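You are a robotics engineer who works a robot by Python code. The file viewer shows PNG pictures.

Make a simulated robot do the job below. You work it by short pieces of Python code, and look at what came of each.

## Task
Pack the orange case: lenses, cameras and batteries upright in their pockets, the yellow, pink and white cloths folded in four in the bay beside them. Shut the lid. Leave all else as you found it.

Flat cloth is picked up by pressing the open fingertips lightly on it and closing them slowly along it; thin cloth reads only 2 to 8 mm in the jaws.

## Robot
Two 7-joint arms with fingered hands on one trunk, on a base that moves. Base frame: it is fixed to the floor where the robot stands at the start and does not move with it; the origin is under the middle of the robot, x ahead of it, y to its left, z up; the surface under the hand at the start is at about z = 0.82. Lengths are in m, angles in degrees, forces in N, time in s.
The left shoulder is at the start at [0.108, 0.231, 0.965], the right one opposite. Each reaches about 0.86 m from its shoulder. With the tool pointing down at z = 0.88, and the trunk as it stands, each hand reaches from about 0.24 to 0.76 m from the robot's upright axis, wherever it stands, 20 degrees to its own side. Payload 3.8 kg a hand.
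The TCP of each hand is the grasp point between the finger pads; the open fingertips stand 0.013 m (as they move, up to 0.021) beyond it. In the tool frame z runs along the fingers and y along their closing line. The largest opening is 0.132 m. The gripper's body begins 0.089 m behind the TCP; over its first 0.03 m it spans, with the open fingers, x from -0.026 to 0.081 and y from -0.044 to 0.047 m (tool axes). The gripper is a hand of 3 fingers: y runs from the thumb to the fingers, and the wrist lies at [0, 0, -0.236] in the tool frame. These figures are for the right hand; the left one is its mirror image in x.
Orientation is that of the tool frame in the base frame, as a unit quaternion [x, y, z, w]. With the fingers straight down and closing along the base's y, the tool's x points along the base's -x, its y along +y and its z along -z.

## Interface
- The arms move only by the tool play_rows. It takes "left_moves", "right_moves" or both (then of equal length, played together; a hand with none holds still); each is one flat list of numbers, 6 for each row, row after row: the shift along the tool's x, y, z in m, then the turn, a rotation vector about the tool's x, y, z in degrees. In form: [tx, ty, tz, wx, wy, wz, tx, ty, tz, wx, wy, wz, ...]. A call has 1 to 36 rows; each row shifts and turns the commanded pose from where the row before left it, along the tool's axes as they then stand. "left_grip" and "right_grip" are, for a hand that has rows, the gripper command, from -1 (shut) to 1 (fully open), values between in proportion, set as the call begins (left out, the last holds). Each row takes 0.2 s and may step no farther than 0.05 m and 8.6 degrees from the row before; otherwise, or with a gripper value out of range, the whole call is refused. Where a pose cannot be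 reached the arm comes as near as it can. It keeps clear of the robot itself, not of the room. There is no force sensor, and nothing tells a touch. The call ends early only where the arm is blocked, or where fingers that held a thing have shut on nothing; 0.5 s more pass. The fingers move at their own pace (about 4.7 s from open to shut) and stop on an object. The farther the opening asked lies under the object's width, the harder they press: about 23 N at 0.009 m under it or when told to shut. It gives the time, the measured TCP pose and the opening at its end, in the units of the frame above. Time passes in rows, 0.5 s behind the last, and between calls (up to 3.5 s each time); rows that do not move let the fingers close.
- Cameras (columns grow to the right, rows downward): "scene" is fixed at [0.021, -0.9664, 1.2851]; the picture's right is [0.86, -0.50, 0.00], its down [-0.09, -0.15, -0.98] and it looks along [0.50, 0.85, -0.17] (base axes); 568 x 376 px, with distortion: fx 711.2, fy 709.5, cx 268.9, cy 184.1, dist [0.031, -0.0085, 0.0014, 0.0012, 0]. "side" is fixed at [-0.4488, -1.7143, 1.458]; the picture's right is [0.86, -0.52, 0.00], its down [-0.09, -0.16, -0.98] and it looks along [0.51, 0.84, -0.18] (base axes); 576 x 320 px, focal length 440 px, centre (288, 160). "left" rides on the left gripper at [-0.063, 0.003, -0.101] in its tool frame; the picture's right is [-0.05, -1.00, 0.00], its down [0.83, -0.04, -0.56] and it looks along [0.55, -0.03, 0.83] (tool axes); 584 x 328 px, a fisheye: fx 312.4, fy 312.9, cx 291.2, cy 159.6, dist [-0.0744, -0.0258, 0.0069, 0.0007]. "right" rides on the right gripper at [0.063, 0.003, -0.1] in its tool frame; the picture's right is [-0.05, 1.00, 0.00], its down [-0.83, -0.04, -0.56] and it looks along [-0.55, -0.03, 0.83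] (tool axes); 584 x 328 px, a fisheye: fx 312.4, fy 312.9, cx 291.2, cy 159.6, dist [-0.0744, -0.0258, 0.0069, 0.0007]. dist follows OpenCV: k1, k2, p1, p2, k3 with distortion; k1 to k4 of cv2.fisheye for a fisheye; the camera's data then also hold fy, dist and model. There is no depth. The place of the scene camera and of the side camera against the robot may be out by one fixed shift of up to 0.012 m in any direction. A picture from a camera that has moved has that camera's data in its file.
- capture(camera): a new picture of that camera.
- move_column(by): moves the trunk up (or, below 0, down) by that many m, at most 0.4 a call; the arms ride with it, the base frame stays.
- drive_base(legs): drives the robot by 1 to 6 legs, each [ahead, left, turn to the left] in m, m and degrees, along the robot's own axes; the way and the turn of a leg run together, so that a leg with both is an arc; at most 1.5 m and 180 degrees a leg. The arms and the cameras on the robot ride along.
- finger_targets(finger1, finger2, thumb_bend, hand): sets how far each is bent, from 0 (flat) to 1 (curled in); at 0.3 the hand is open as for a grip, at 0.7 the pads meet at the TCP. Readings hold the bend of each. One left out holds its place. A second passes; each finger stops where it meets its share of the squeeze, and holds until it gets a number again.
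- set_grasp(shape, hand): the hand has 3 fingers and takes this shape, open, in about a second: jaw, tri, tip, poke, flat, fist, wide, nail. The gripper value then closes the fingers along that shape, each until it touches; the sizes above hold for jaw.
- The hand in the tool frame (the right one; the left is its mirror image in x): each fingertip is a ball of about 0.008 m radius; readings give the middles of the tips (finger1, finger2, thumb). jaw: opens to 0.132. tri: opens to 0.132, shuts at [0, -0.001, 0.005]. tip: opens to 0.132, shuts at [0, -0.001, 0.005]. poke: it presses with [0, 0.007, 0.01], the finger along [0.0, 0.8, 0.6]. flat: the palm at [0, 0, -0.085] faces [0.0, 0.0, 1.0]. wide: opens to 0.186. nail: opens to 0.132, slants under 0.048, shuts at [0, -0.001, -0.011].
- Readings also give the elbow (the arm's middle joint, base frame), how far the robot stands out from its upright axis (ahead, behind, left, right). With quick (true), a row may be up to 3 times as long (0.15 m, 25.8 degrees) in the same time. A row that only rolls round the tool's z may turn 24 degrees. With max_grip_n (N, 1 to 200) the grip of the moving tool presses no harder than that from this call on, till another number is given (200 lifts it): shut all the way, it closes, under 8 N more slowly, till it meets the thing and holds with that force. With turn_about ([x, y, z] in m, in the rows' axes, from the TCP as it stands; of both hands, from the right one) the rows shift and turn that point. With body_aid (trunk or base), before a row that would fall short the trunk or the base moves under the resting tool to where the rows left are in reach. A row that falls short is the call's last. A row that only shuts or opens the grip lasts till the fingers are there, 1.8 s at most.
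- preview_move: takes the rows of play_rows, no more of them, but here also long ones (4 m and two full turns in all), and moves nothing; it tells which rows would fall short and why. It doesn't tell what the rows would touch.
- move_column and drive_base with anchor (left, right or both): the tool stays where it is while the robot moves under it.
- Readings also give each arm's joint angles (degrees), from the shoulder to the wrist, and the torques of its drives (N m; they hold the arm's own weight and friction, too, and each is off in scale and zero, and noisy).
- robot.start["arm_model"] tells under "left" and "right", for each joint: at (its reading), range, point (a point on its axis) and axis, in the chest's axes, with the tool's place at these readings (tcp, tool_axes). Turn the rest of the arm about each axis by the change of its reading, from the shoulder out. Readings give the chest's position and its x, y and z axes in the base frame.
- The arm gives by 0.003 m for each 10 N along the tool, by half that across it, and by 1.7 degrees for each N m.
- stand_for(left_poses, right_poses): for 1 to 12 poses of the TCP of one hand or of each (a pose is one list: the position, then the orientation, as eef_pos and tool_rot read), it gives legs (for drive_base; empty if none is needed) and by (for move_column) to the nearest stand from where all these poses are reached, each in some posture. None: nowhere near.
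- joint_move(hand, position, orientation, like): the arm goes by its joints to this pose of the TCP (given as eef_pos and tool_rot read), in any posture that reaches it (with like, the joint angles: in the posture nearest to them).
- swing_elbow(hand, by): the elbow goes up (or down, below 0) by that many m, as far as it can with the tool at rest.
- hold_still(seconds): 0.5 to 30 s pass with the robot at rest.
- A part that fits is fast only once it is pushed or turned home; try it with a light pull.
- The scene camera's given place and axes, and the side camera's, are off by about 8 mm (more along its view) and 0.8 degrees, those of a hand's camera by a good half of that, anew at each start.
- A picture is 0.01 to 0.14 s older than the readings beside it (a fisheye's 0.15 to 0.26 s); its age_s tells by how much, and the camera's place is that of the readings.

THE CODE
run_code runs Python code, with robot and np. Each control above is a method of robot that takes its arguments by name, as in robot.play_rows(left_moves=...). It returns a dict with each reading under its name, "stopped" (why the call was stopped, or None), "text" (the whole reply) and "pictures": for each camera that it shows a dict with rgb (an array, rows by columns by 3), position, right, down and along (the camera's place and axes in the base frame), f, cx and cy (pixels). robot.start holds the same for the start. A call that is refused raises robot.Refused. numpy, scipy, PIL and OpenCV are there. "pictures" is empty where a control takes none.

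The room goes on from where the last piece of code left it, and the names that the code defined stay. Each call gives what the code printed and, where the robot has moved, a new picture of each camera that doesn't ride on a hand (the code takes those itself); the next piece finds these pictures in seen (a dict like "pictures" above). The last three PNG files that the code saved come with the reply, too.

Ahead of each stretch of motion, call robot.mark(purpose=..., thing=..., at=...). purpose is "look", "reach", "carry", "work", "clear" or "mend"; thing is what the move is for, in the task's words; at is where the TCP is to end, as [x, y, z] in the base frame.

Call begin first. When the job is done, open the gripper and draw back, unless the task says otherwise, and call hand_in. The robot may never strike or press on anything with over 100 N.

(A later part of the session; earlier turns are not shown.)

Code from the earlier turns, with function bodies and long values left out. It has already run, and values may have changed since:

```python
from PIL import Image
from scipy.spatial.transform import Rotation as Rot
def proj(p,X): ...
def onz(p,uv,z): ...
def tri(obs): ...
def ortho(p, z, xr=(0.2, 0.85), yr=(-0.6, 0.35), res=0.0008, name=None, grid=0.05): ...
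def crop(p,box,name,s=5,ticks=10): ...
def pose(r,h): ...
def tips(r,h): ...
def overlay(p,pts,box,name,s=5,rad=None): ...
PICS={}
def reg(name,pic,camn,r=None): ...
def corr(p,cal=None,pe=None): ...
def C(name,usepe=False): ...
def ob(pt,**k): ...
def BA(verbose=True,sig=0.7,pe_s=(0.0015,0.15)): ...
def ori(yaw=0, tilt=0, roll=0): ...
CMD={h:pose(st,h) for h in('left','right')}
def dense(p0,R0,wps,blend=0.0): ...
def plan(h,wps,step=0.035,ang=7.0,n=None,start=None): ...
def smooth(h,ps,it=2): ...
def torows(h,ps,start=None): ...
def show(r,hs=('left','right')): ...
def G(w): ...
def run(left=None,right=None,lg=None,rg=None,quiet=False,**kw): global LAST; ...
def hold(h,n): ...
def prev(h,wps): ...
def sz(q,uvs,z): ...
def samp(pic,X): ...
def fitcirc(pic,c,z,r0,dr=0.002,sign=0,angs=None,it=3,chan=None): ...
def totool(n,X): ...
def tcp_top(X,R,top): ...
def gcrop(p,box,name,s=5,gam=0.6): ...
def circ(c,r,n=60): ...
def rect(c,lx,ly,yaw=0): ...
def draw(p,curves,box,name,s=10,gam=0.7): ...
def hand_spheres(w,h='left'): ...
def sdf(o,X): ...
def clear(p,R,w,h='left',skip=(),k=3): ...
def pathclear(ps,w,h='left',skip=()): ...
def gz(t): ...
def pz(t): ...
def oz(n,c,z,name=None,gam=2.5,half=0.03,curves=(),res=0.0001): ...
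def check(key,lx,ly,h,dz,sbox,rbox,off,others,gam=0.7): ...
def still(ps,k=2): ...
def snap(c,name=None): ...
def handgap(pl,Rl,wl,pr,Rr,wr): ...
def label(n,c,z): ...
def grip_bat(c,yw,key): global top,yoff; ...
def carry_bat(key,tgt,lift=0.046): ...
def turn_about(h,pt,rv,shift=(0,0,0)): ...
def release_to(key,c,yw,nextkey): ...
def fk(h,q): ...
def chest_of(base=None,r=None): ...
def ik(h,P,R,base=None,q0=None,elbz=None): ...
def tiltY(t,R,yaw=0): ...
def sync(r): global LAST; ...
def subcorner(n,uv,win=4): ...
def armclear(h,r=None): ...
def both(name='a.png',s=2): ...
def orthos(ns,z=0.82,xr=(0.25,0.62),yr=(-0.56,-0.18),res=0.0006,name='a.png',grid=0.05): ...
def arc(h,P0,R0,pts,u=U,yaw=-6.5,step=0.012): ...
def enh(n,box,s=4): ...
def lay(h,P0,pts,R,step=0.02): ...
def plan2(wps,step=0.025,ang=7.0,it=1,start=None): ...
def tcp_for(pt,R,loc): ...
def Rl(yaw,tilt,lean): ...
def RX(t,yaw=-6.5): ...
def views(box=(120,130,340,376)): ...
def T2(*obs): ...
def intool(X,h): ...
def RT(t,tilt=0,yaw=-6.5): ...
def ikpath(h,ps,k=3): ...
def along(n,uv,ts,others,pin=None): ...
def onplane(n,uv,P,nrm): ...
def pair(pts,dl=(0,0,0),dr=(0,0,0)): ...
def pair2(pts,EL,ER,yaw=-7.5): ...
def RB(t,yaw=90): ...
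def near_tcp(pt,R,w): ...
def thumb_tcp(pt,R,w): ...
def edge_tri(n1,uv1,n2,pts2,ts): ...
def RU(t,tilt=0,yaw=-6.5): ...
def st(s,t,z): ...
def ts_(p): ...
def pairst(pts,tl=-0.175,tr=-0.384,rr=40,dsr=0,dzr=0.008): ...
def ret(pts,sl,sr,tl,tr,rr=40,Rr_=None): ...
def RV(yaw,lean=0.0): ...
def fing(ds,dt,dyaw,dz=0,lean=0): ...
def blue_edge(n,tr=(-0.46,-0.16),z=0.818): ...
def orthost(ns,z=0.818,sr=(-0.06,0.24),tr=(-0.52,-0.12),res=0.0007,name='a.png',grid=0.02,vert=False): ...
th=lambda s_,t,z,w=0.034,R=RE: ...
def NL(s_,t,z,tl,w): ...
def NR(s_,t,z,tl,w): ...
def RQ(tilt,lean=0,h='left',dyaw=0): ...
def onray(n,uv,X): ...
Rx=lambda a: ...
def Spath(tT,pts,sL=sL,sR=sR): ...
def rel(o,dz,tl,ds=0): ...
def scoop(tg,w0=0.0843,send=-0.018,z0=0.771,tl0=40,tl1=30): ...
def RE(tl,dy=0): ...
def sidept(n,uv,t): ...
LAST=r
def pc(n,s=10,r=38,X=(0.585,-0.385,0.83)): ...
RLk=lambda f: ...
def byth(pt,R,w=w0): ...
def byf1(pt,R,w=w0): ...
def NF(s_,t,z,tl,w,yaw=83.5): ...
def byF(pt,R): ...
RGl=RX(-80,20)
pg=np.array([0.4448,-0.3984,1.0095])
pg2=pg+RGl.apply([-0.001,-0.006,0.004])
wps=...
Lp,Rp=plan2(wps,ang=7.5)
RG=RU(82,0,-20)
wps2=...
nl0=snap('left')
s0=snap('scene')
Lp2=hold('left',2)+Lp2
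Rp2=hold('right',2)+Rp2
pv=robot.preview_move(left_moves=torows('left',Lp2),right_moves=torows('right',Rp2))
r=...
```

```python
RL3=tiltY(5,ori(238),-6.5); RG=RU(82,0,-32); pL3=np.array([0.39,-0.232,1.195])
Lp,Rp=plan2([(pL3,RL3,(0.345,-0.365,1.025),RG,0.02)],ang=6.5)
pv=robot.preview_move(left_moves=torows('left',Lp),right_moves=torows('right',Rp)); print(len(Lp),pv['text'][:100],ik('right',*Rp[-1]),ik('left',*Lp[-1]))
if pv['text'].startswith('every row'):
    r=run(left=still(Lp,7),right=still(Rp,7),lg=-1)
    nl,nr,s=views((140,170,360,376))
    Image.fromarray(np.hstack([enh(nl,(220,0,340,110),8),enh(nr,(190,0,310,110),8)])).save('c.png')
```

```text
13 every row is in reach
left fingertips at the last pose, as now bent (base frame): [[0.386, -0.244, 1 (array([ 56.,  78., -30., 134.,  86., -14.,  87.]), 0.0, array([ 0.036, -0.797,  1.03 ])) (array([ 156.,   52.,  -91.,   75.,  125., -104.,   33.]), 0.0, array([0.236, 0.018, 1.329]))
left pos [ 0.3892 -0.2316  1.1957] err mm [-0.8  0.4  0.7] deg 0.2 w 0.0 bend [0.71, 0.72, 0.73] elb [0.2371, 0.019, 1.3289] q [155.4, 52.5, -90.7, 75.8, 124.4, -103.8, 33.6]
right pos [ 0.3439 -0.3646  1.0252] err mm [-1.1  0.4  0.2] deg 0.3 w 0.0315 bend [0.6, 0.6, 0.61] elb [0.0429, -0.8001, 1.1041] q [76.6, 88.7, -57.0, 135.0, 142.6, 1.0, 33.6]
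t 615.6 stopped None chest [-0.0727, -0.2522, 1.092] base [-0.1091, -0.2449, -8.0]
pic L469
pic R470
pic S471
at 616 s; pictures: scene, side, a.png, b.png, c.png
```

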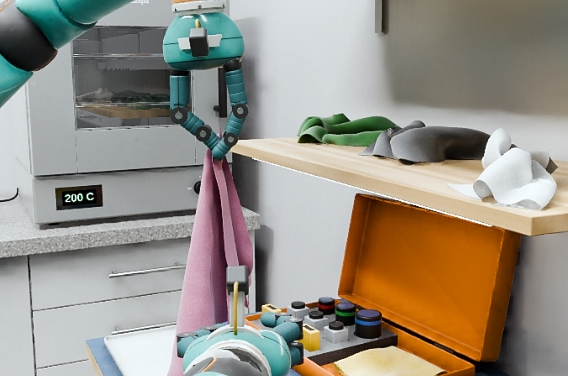

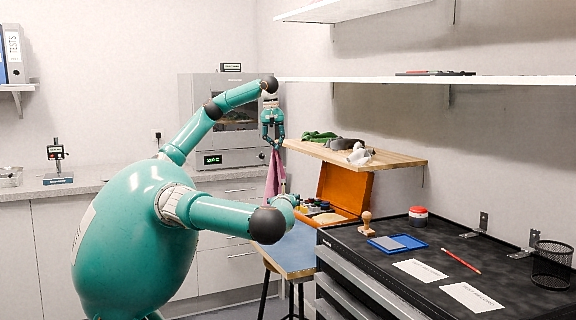

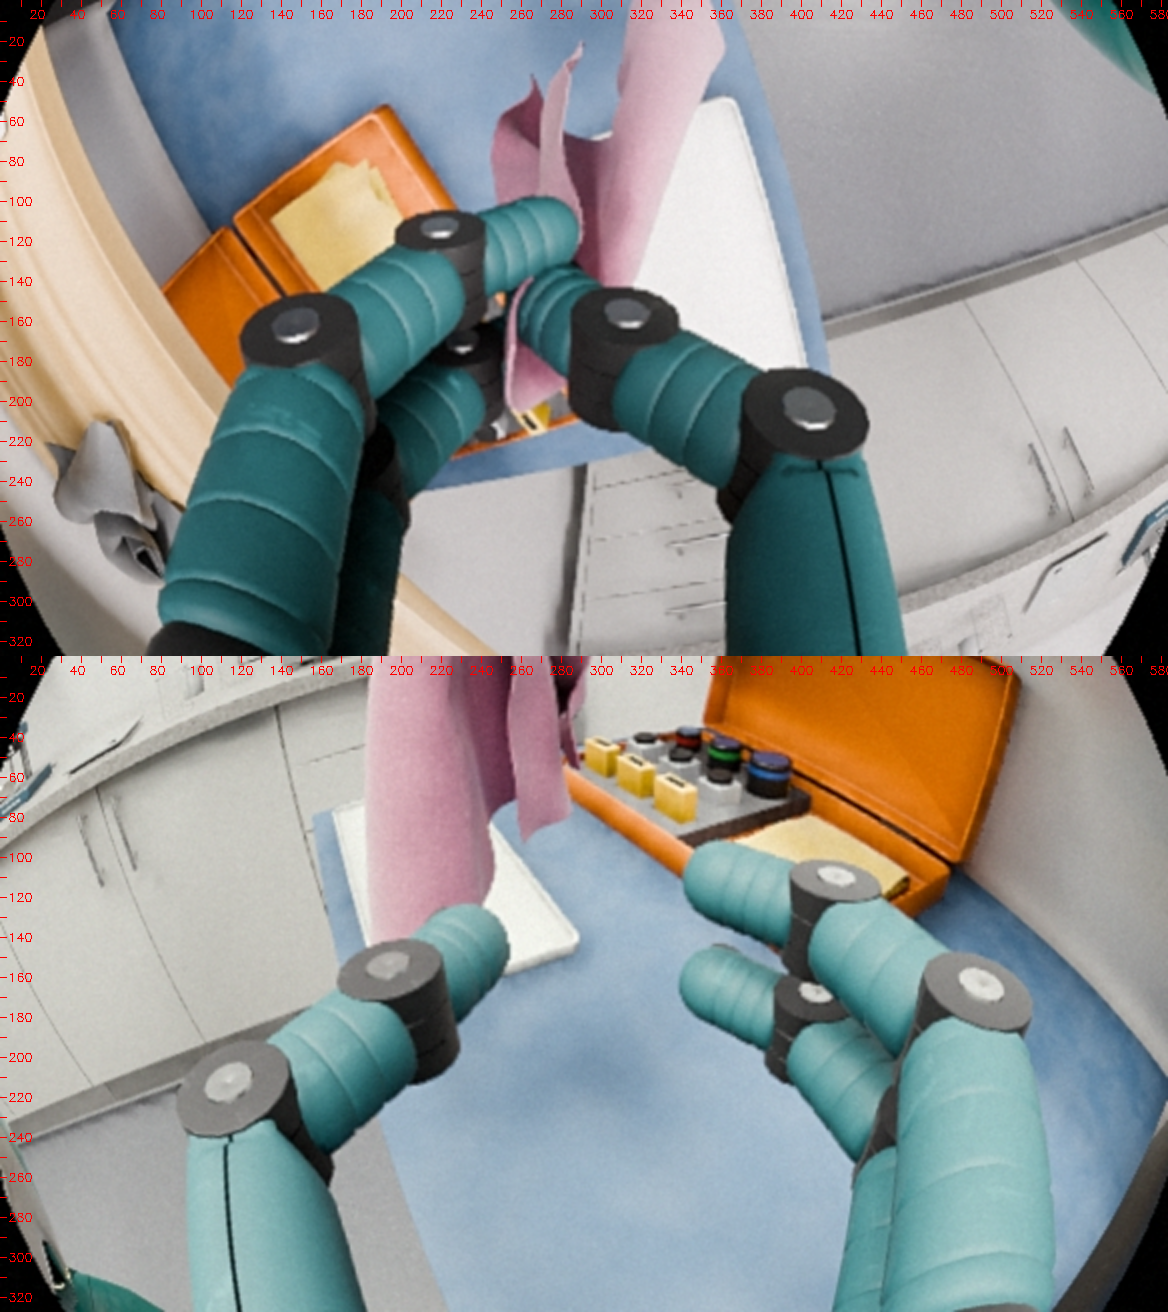

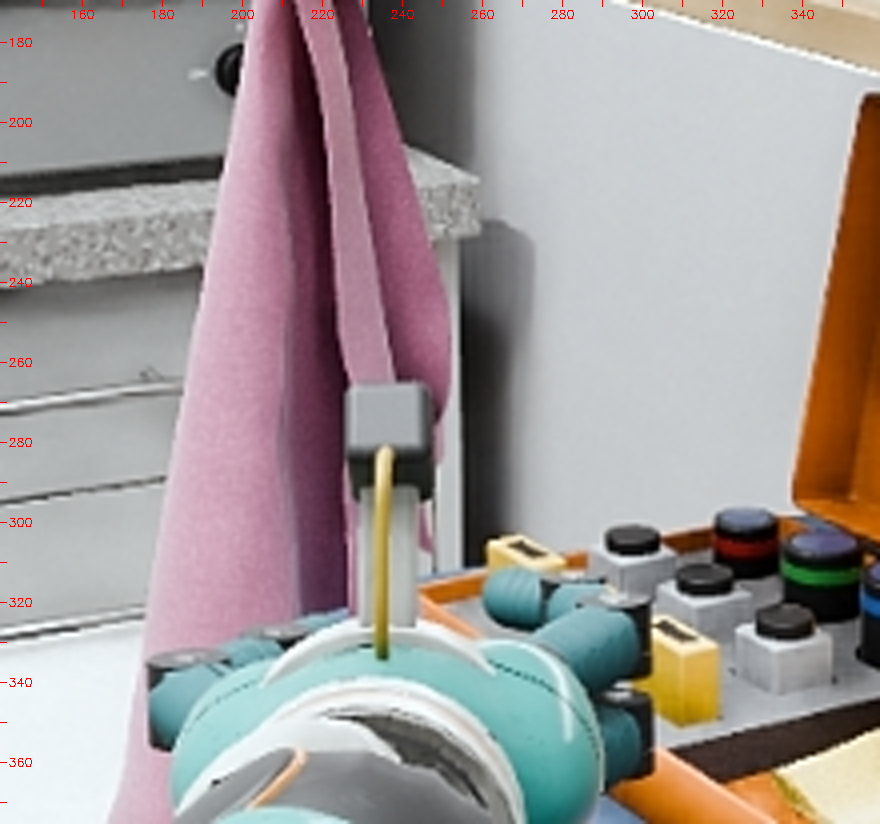

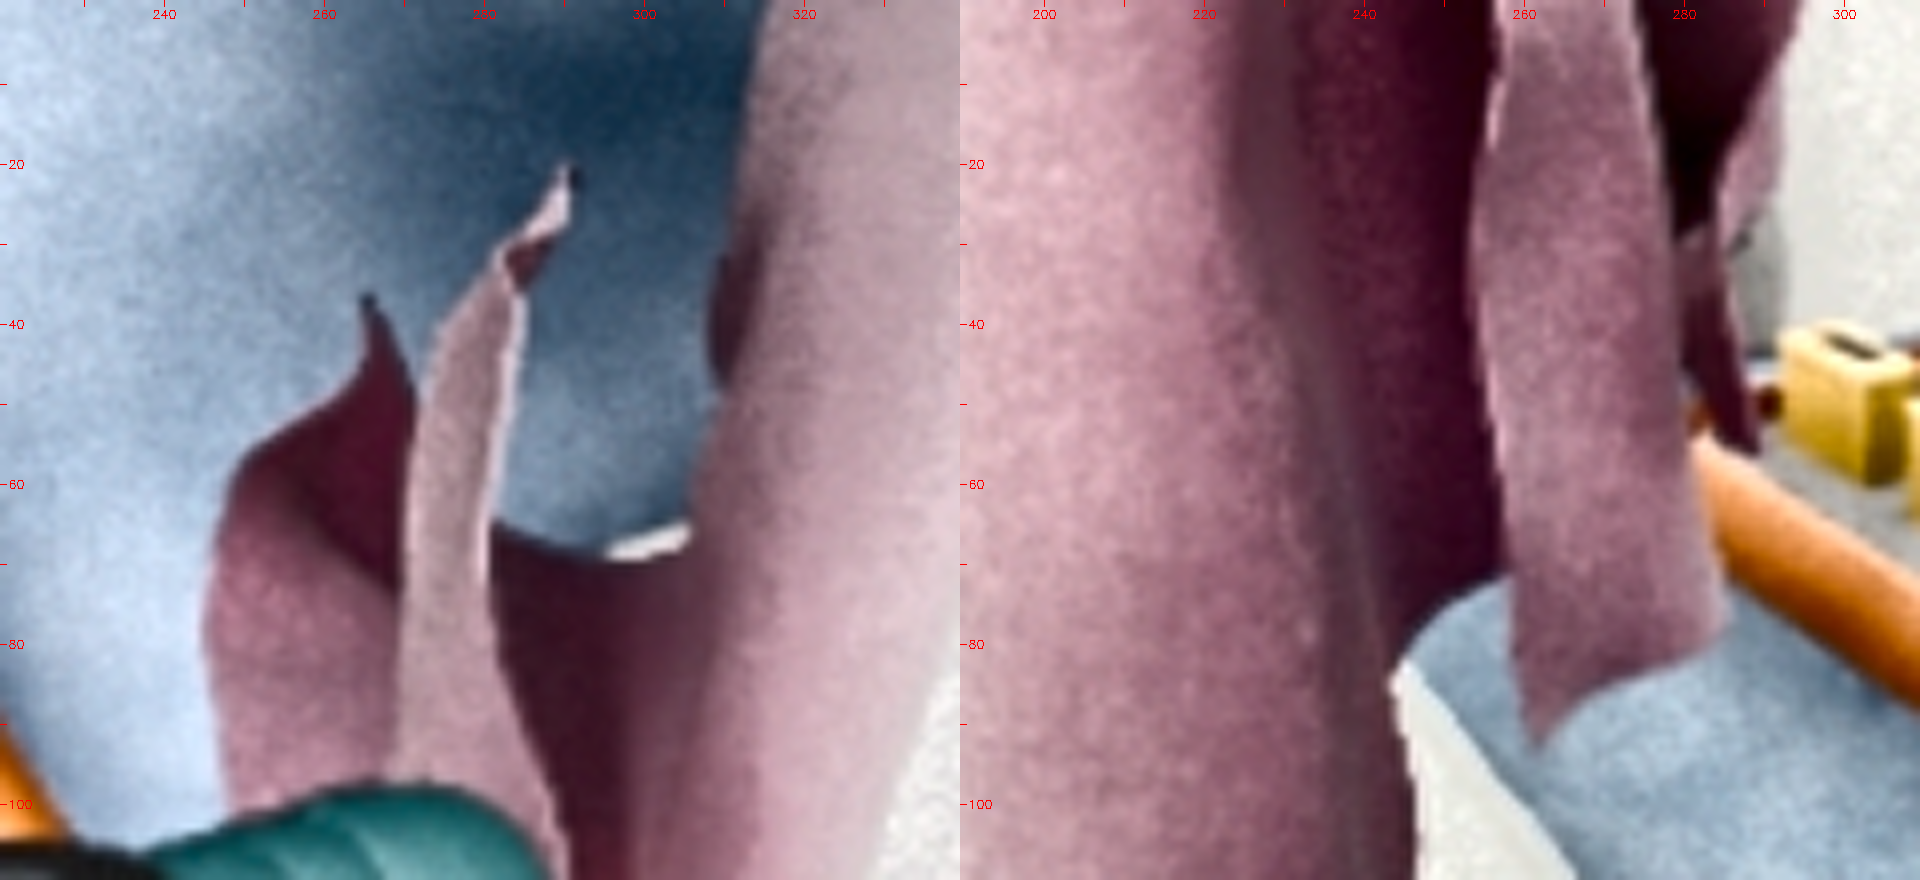

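```python
nl=snap('left');nr=snap('right')
Image.fromarray(np.hstack([enh(nl,(230,5,330,105),9),enh(nr,(220,0,320,100),9)])).save('c.png')
for a_,b_ in [((265,36),(289,56)),((290,20),(262,93)),((262,49),(284,28)),((249,58),(294,3)),((274,42),(284,77)),((283,30),(254,30))]:
    print(a_,b_,end=' '); X=T2(('L469',a_),('R470',b_)); print('    tool',intool(X,'right'))
```

```text
pic L472
pic R473
(265, 36) (289, 56) [ 0.418  -0.2468  1.004 ] [0.0045, 0.0045]
    tool [-0.0015  0.0006  0.1408]
(290, 20) (262, 93) [ 0.3924 -0.2467  0.9792] [0.0052, 0.0052]
    tool [-0.0279 -0.0213  0.1309]
(262, 49) (284, 28) [ 0.4202 -0.2396  1.026 ] [0.0054, 0.0054]
    tool [ 0.0212 -0.0012  0.1448]
(249, 58) (294, 3) [ 0.4287 -0.2414  1.046 ] [0.0049, 0.0049]
    tool [0.0415 0.0071 0.1451]
(274, 42) (284, 77) [ 0.4197 -0.2335  0.9792] [0.0045, 0.0045]
    tool [-0.0244 -0.0051  0.1563]
(283, 30) (254, 30) [ 0.3924 -0.247   1.0327] [0.0062, 0.0062]
    tool [ 0.0251 -0.0209  0.1232]
at 617 s; pictures: c.png
```

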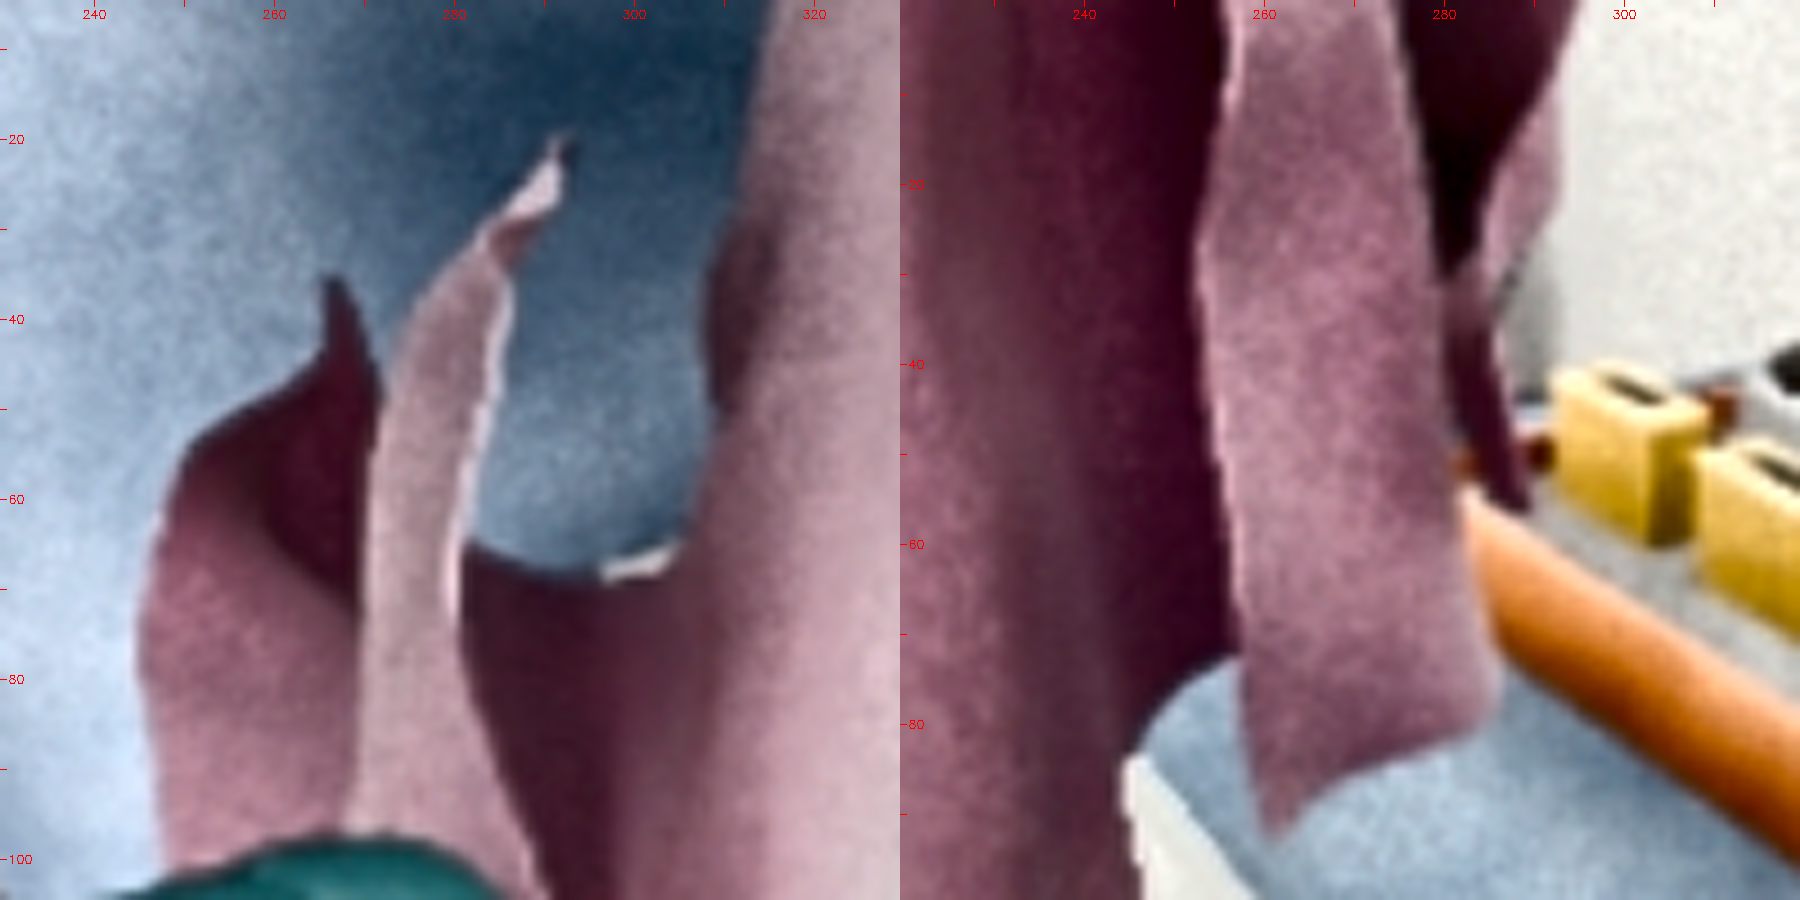

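```python
a0=onray('R473',(289,56),(0.418,-0.2468,1.004)); a1=onray('R473',(284.5,33),(0.4202,-0.2396,1.022)); print(a0,a1)
RG=RU(82,0,-12); E_=a0+(a1-a0)*0.8
pre=E_+RG.apply([0,0.011,-0.04]); print(pre,ik('right',pre,RG))
Rp=smooth('right',plan('right',[(pre,RG,0.02)]),1)
robot.mark(purpose='reach',thing='pink cloth corner',at=list(map(float,E_)))
r=run(right=still(Rp,3))
nl,nr,s=views((140,170,360,376))
Image.fromarray(np.hstack([enh(nl,(215,0,335,110),8),enh(nr,(210,50,330,160),8)])).save('c.png')
```

```text
[ 0.414  -0.2448  1.0032] [ 0.4155 -0.2374  1.0206]
[ 0.4178 -0.28    1.0227] (array([ 85.,  61., -55., 103., 147., -29.,  24.]), 0.0, array([ 0.161, -0.723,  1.039]))
right pos [ 0.416  -0.2786  1.0237] err mm [-1.8  1.4  1. ] deg 0.2 w 0.0315 bend [0.6, 0.6, 0.61] elb [0.1599, -0.7222, 1.029] q [83.5, 60.0, -52.4, 103.6, 142.1, -29.9, 27.1]
t 618.8 stopped None chest [-0.0726, -0.2521, 1.092] base [-0.1091, -0.2449, -8.0]
pic L474
pic R475
pic S476
at 619 s; pictures: scene, side, a.png, b.png, c.png
```

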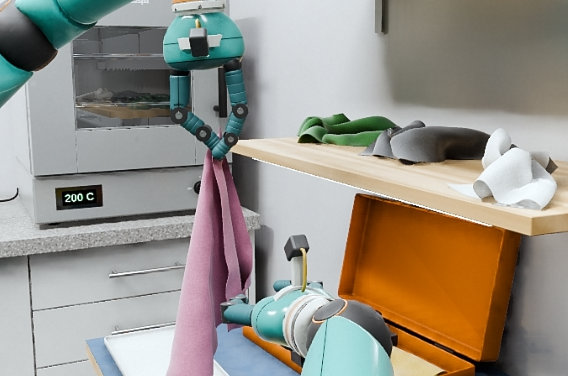

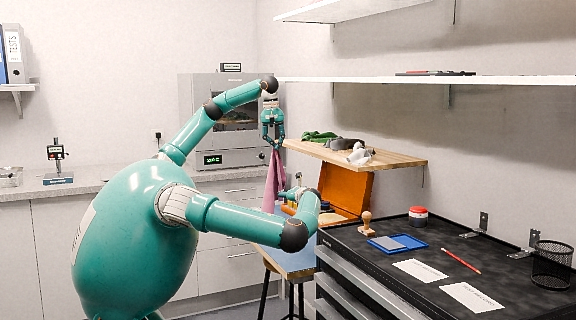

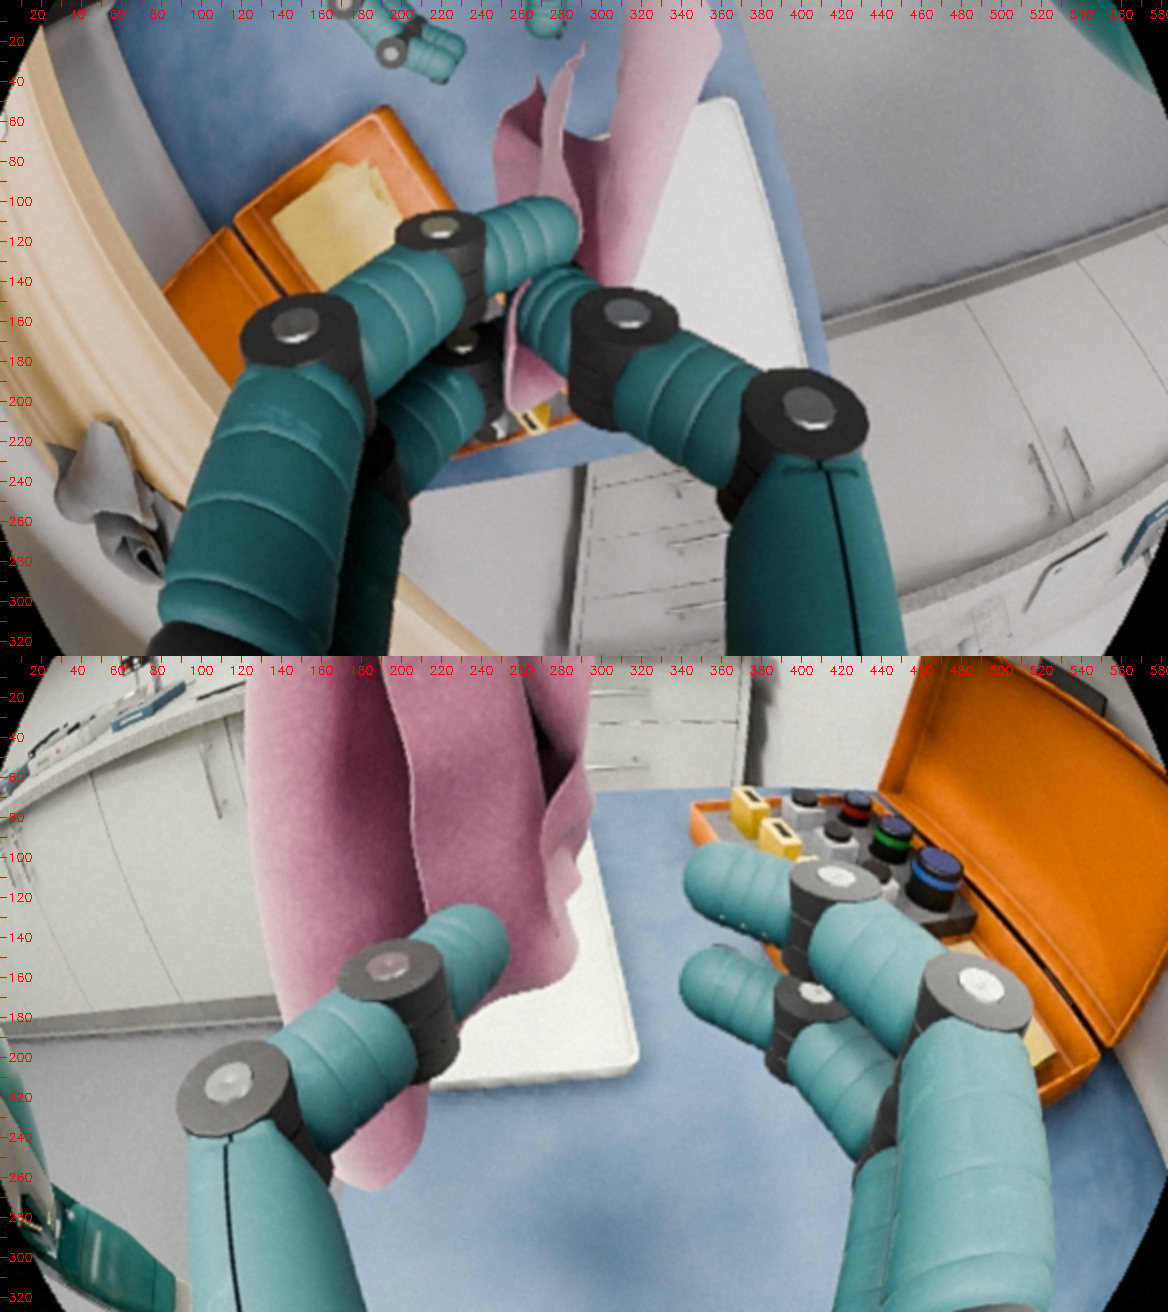

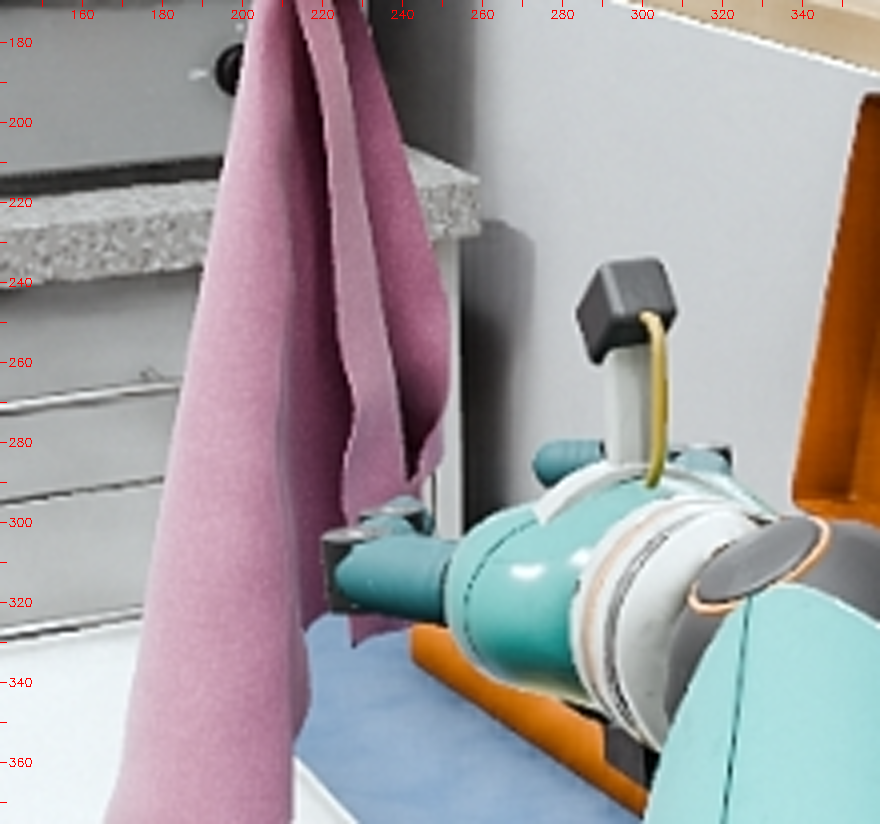

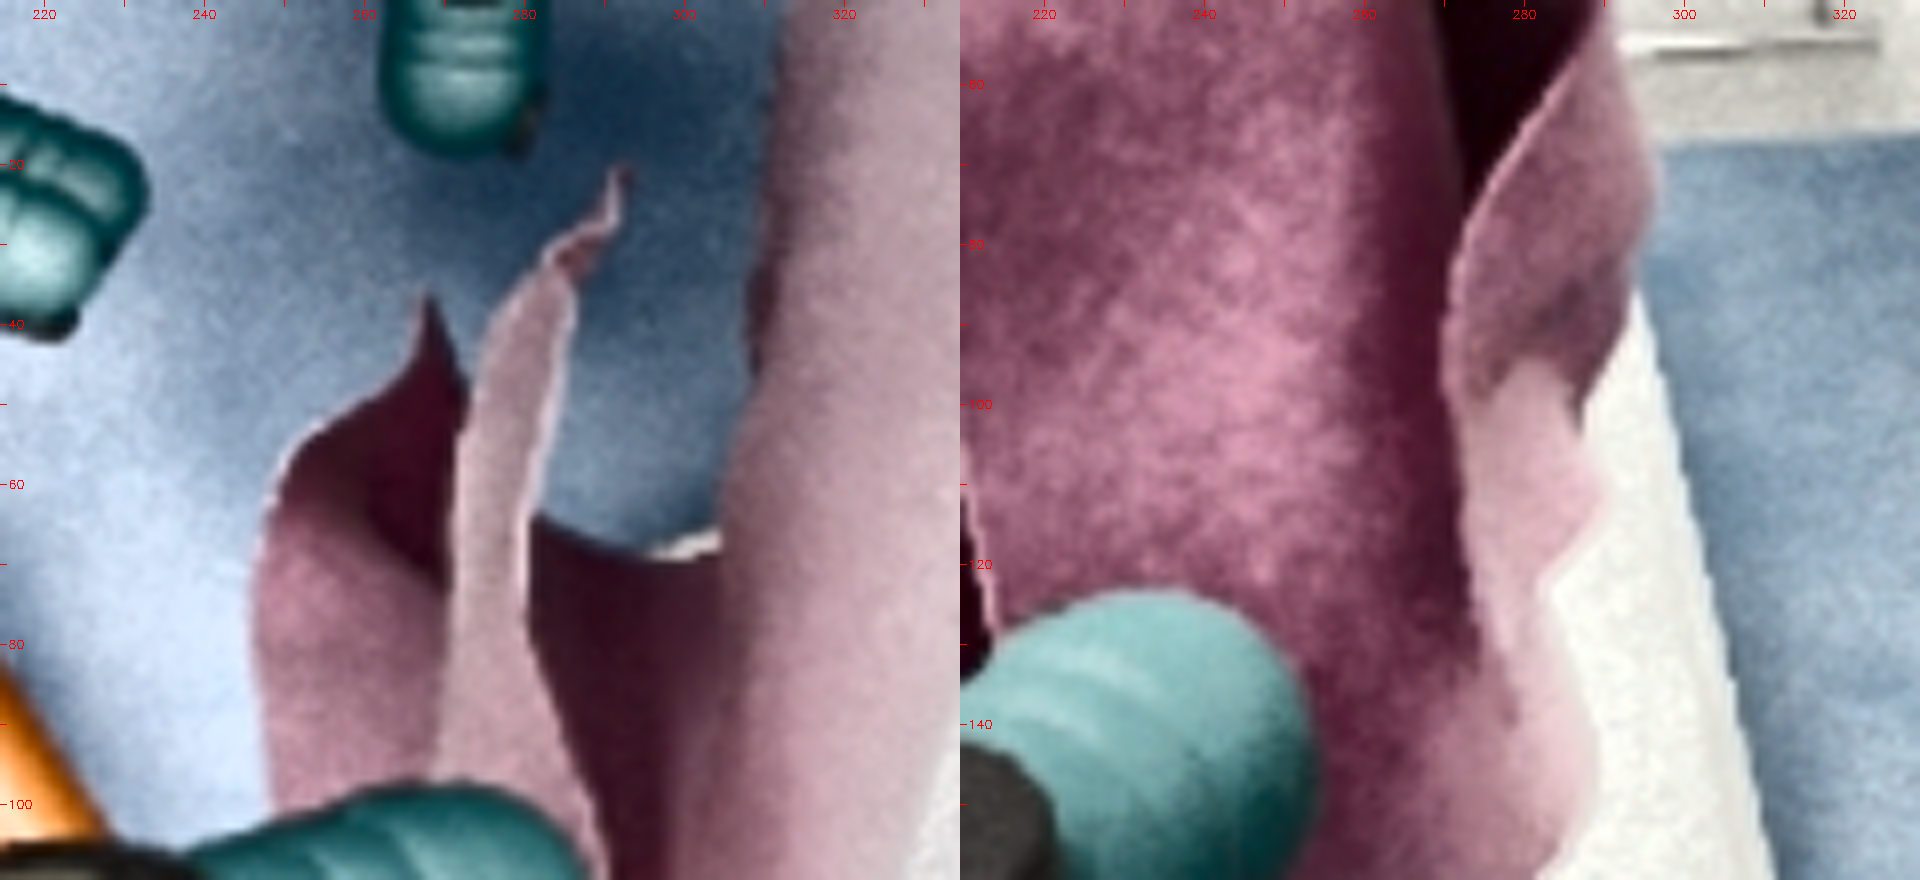

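```python
for a_,b_ in [((289,56),(279,139)),((284.5,30),(270.5,92)),((293,8),(287,55))]:
    X=T2(('R473',a_),('R475',b_)); print('    ',intool(X,'right'))
X=T2(('L474',(268,36)),('R475',(279,139))); print('    ',intool(X,'right'))
X=T2(('L474',(274,50)),('R475',(289,112))); print('    ',intool(X,'right'))
X=T2(('R473',(254,35)),('R475',(206,85))); print('   C2 edge ',intool(X,'right'))
X=T2(('R473',(286,76)),('R475',(288,148))); print('   C2 ridge ',intool(X,'right'))
print(proj(C('L474'),tips(LAST,'right')))
```

```text
[ 0.4146 -0.2442  1.0026] [0.0003, 0.0003]
     [-0.0163 -0.0086  0.0359]
[ 0.414  -0.2391  1.0251] [0.0013, 0.0013]
     [ 0.0066 -0.0102  0.0376]
[ 0.4229 -0.2387  1.0423] [0.0015, 0.0015]
     [ 0.0239 -0.0015  0.0375]
[ 0.4167 -0.2476  1.0058] [0.0025, 0.0025]
     [-0.0136 -0.0058  0.0326]
[ 0.4217 -0.2326  1.0091] [0.001, 0.001]
     [-0.0081 -0.004   0.0477]
[ 0.3859 -0.2415  1.0319] [0.0048, 0.0048]
   C2 edge  [ 0.0123 -0.0371  0.0286]
[ 0.4236 -0.2195  0.9731] [0.0013, 0.0013]
   C2 ridge  [-0.042  -0.0051  0.0657]
[[225.002   27.968 ]
 [230.9161  20.3536]
 [279.1925   6.2565]]
at 619 s; pictures: none, as the robot has not moved
```

```python
pg=CMD['right'][0]+RG.apply([0.0,0.0015,0.059])
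Rp=plan('right',[(pg,RG,0.012)])
r=run(right=still(Rp,3))
nl,nr,s=views((140,170,360,376))
Image.fromarray(np.hstack([enh(nl,(215,10,335,120),8),enh(nr,(220,100,340,210),8)])).save('c.png')
```

```text
right pos [ 0.4303 -0.2221  1.0153] err mm [-1.1  1.   0.8] deg 0.2 w 0.0315 bend [0.6, 0.6, 0.61] elb [0.1932, -0.683, 1.0262] q [88.6, 52.0, -57.7, 99.5, 137.0, -25.1, 30.9]
t 620.5 stopped None chest [-0.0727, -0.2522, 1.092] base [-0.1091, -0.2449, -8.0]
pic L477
pic R478
pic S479
at 621 s; pictures: scene, side, a.png, b.png, c.png
```

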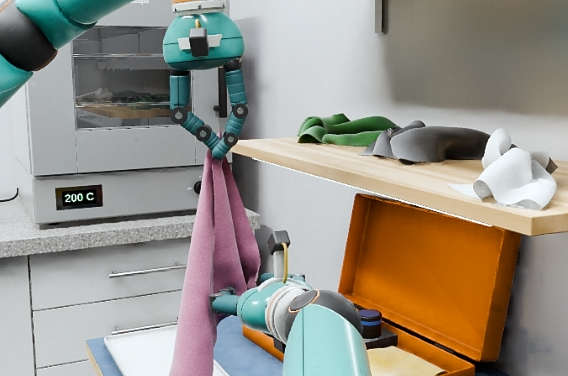

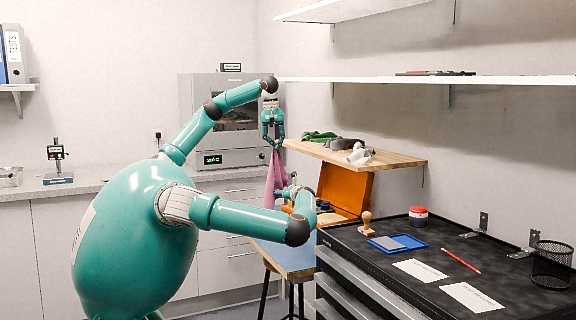

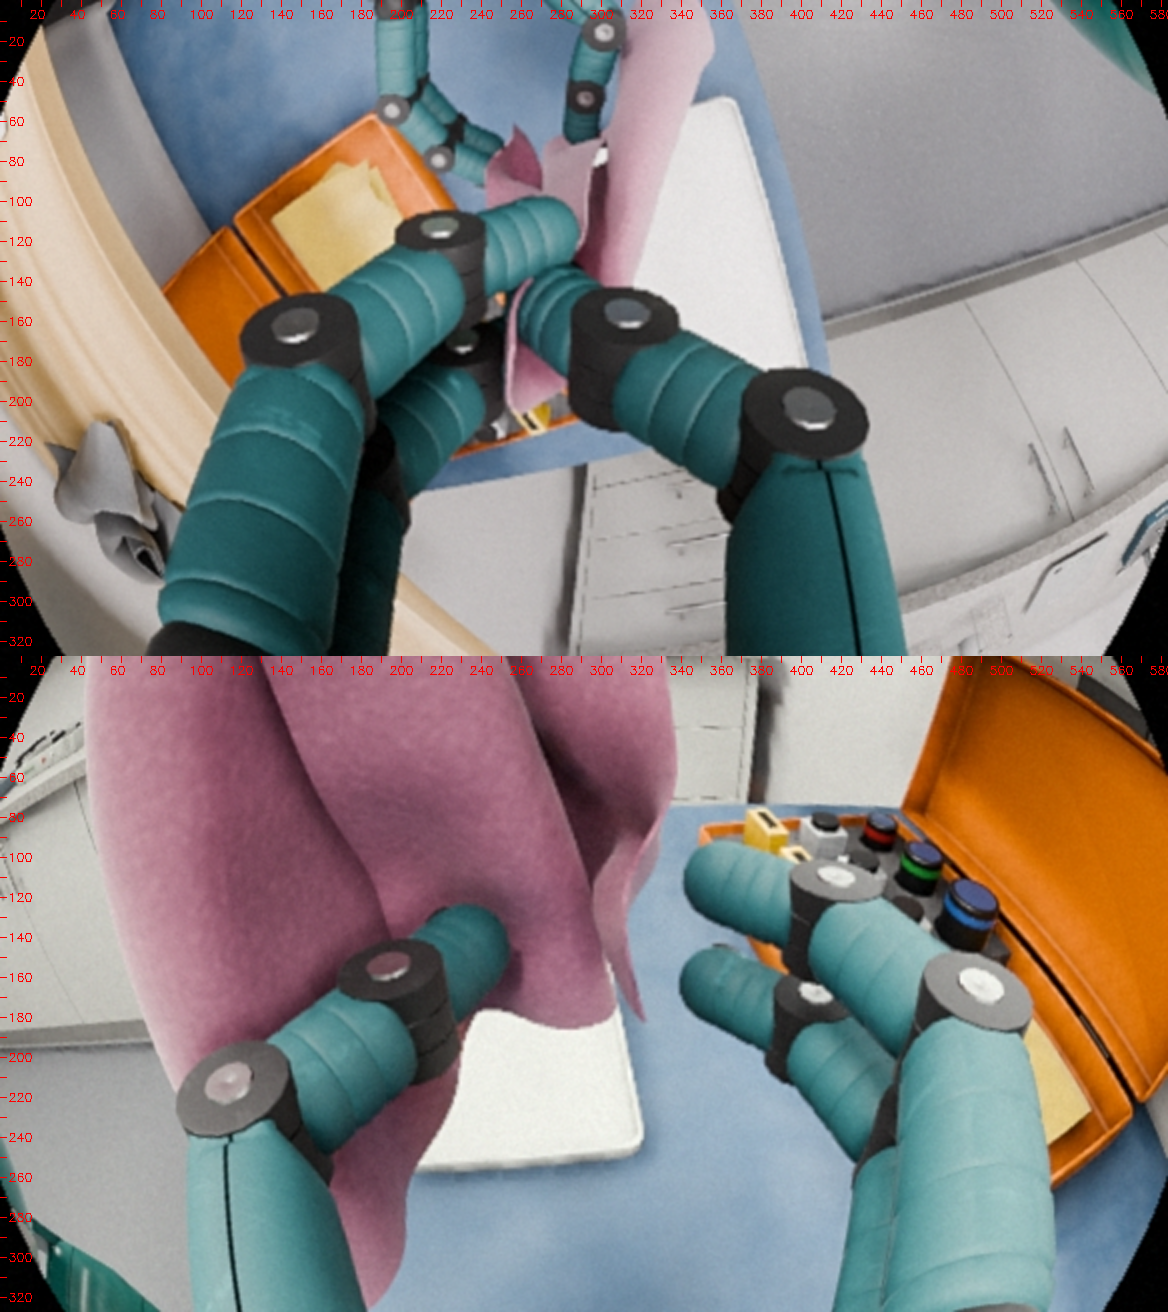

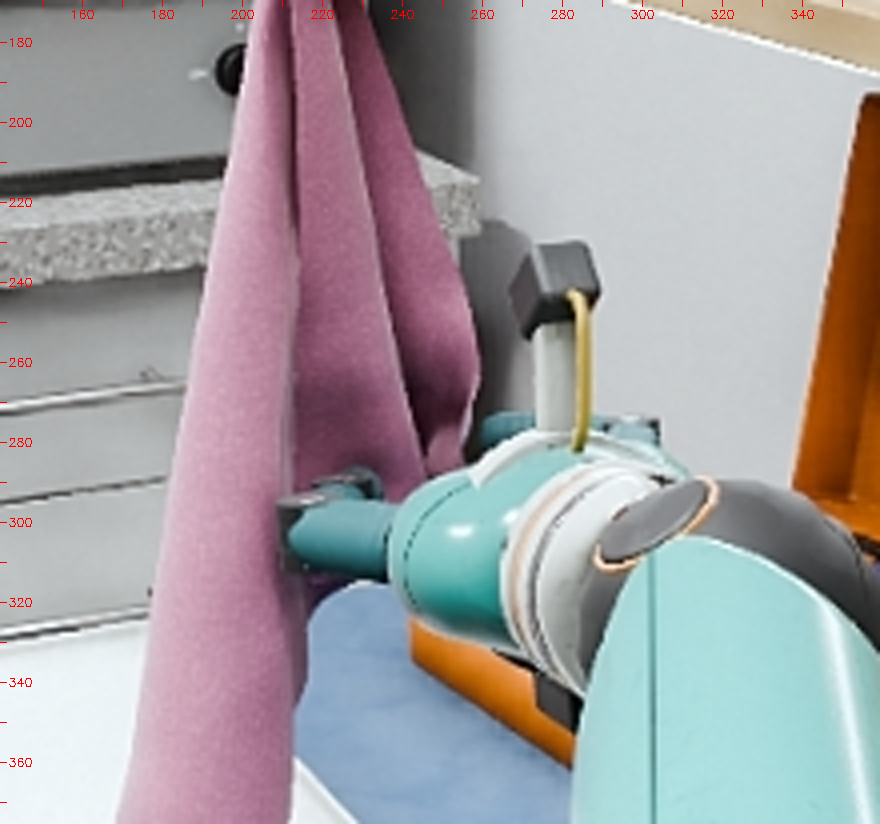

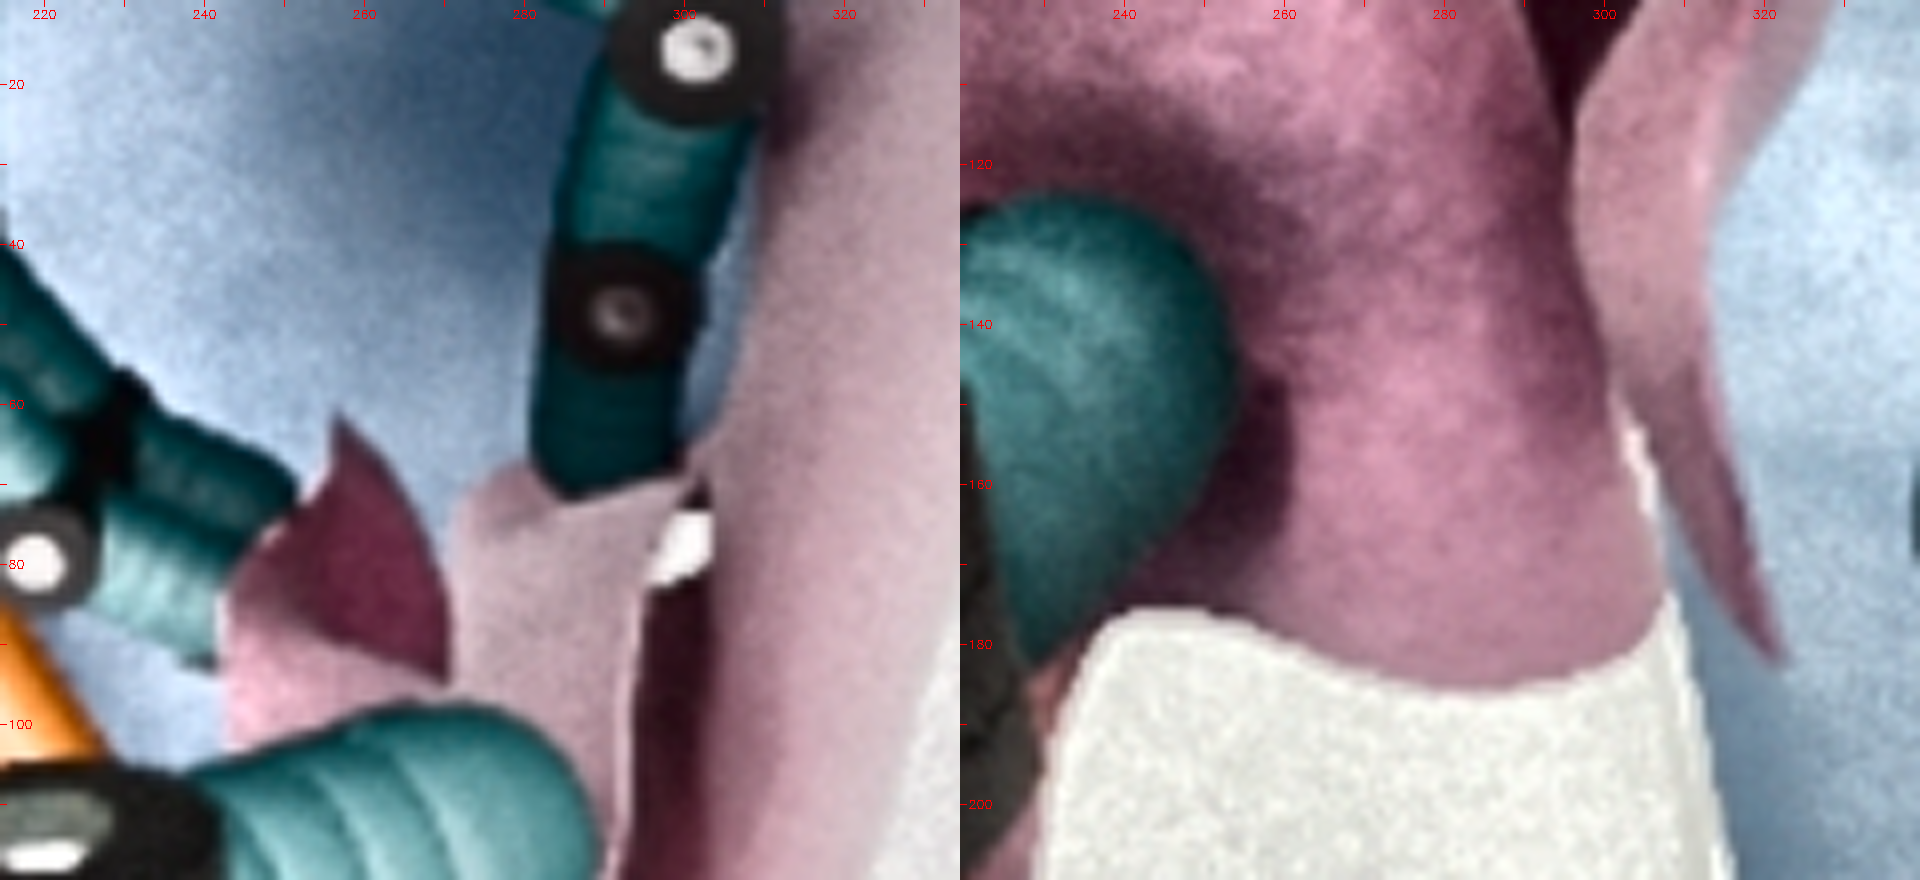

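```python
P0=pre.copy()
def tp(x,y,z): return P0+RG.apply([x,y,z])
wps=[(tp(0.006,0.002,0.024),RG,0.013),(tp(0.028,0.010,0.016),RG,0.013),(tp(0.041,0.0125,0.024),RG,0.01)]
Rp=smooth('right',plan('right',wps),1)
print(min(handgap(*CMD['left'],0,b,B,0.024) for b,B in Rp),handgap(*CMD['left'],0,tp(0.042,0.012,0.062),RG,0.024))
robot.mark(purpose='mend',thing='pink cloth corner',at=list(map(float,tp(0,0.005,0.06))))
r=run(right=still(Rp,5),rg=G(0.024))
nl,nr,s=views((140,170,360,376))
Image.fromarray(np.hstack([enh(nl,(215,10,335,120),8),enh(nr,(200,60,340,190),7)[:880]])).save('c.png')
```

```text
0.08381115731908625 0.05985495503837689
right pos [ 0.4344 -0.2535  1.061 ] err mm [-1.7  0.2  1. ] deg 0.2 w 0.024 bend [0.63, 0.63, 0.62] elb [0.185, -0.6998, 1.0529] q [91.0, 56.8, -54.8, 99.4, 140.5, -29.9, 32.6]
t 623.6 stopped None chest [-0.0729, -0.2522, 1.0936] base [-0.1091, -0.2449, -8.0]
pic L480
pic R481
pic S482
at 624 s; pictures: scene, side, a.png, b.png, c.png
```

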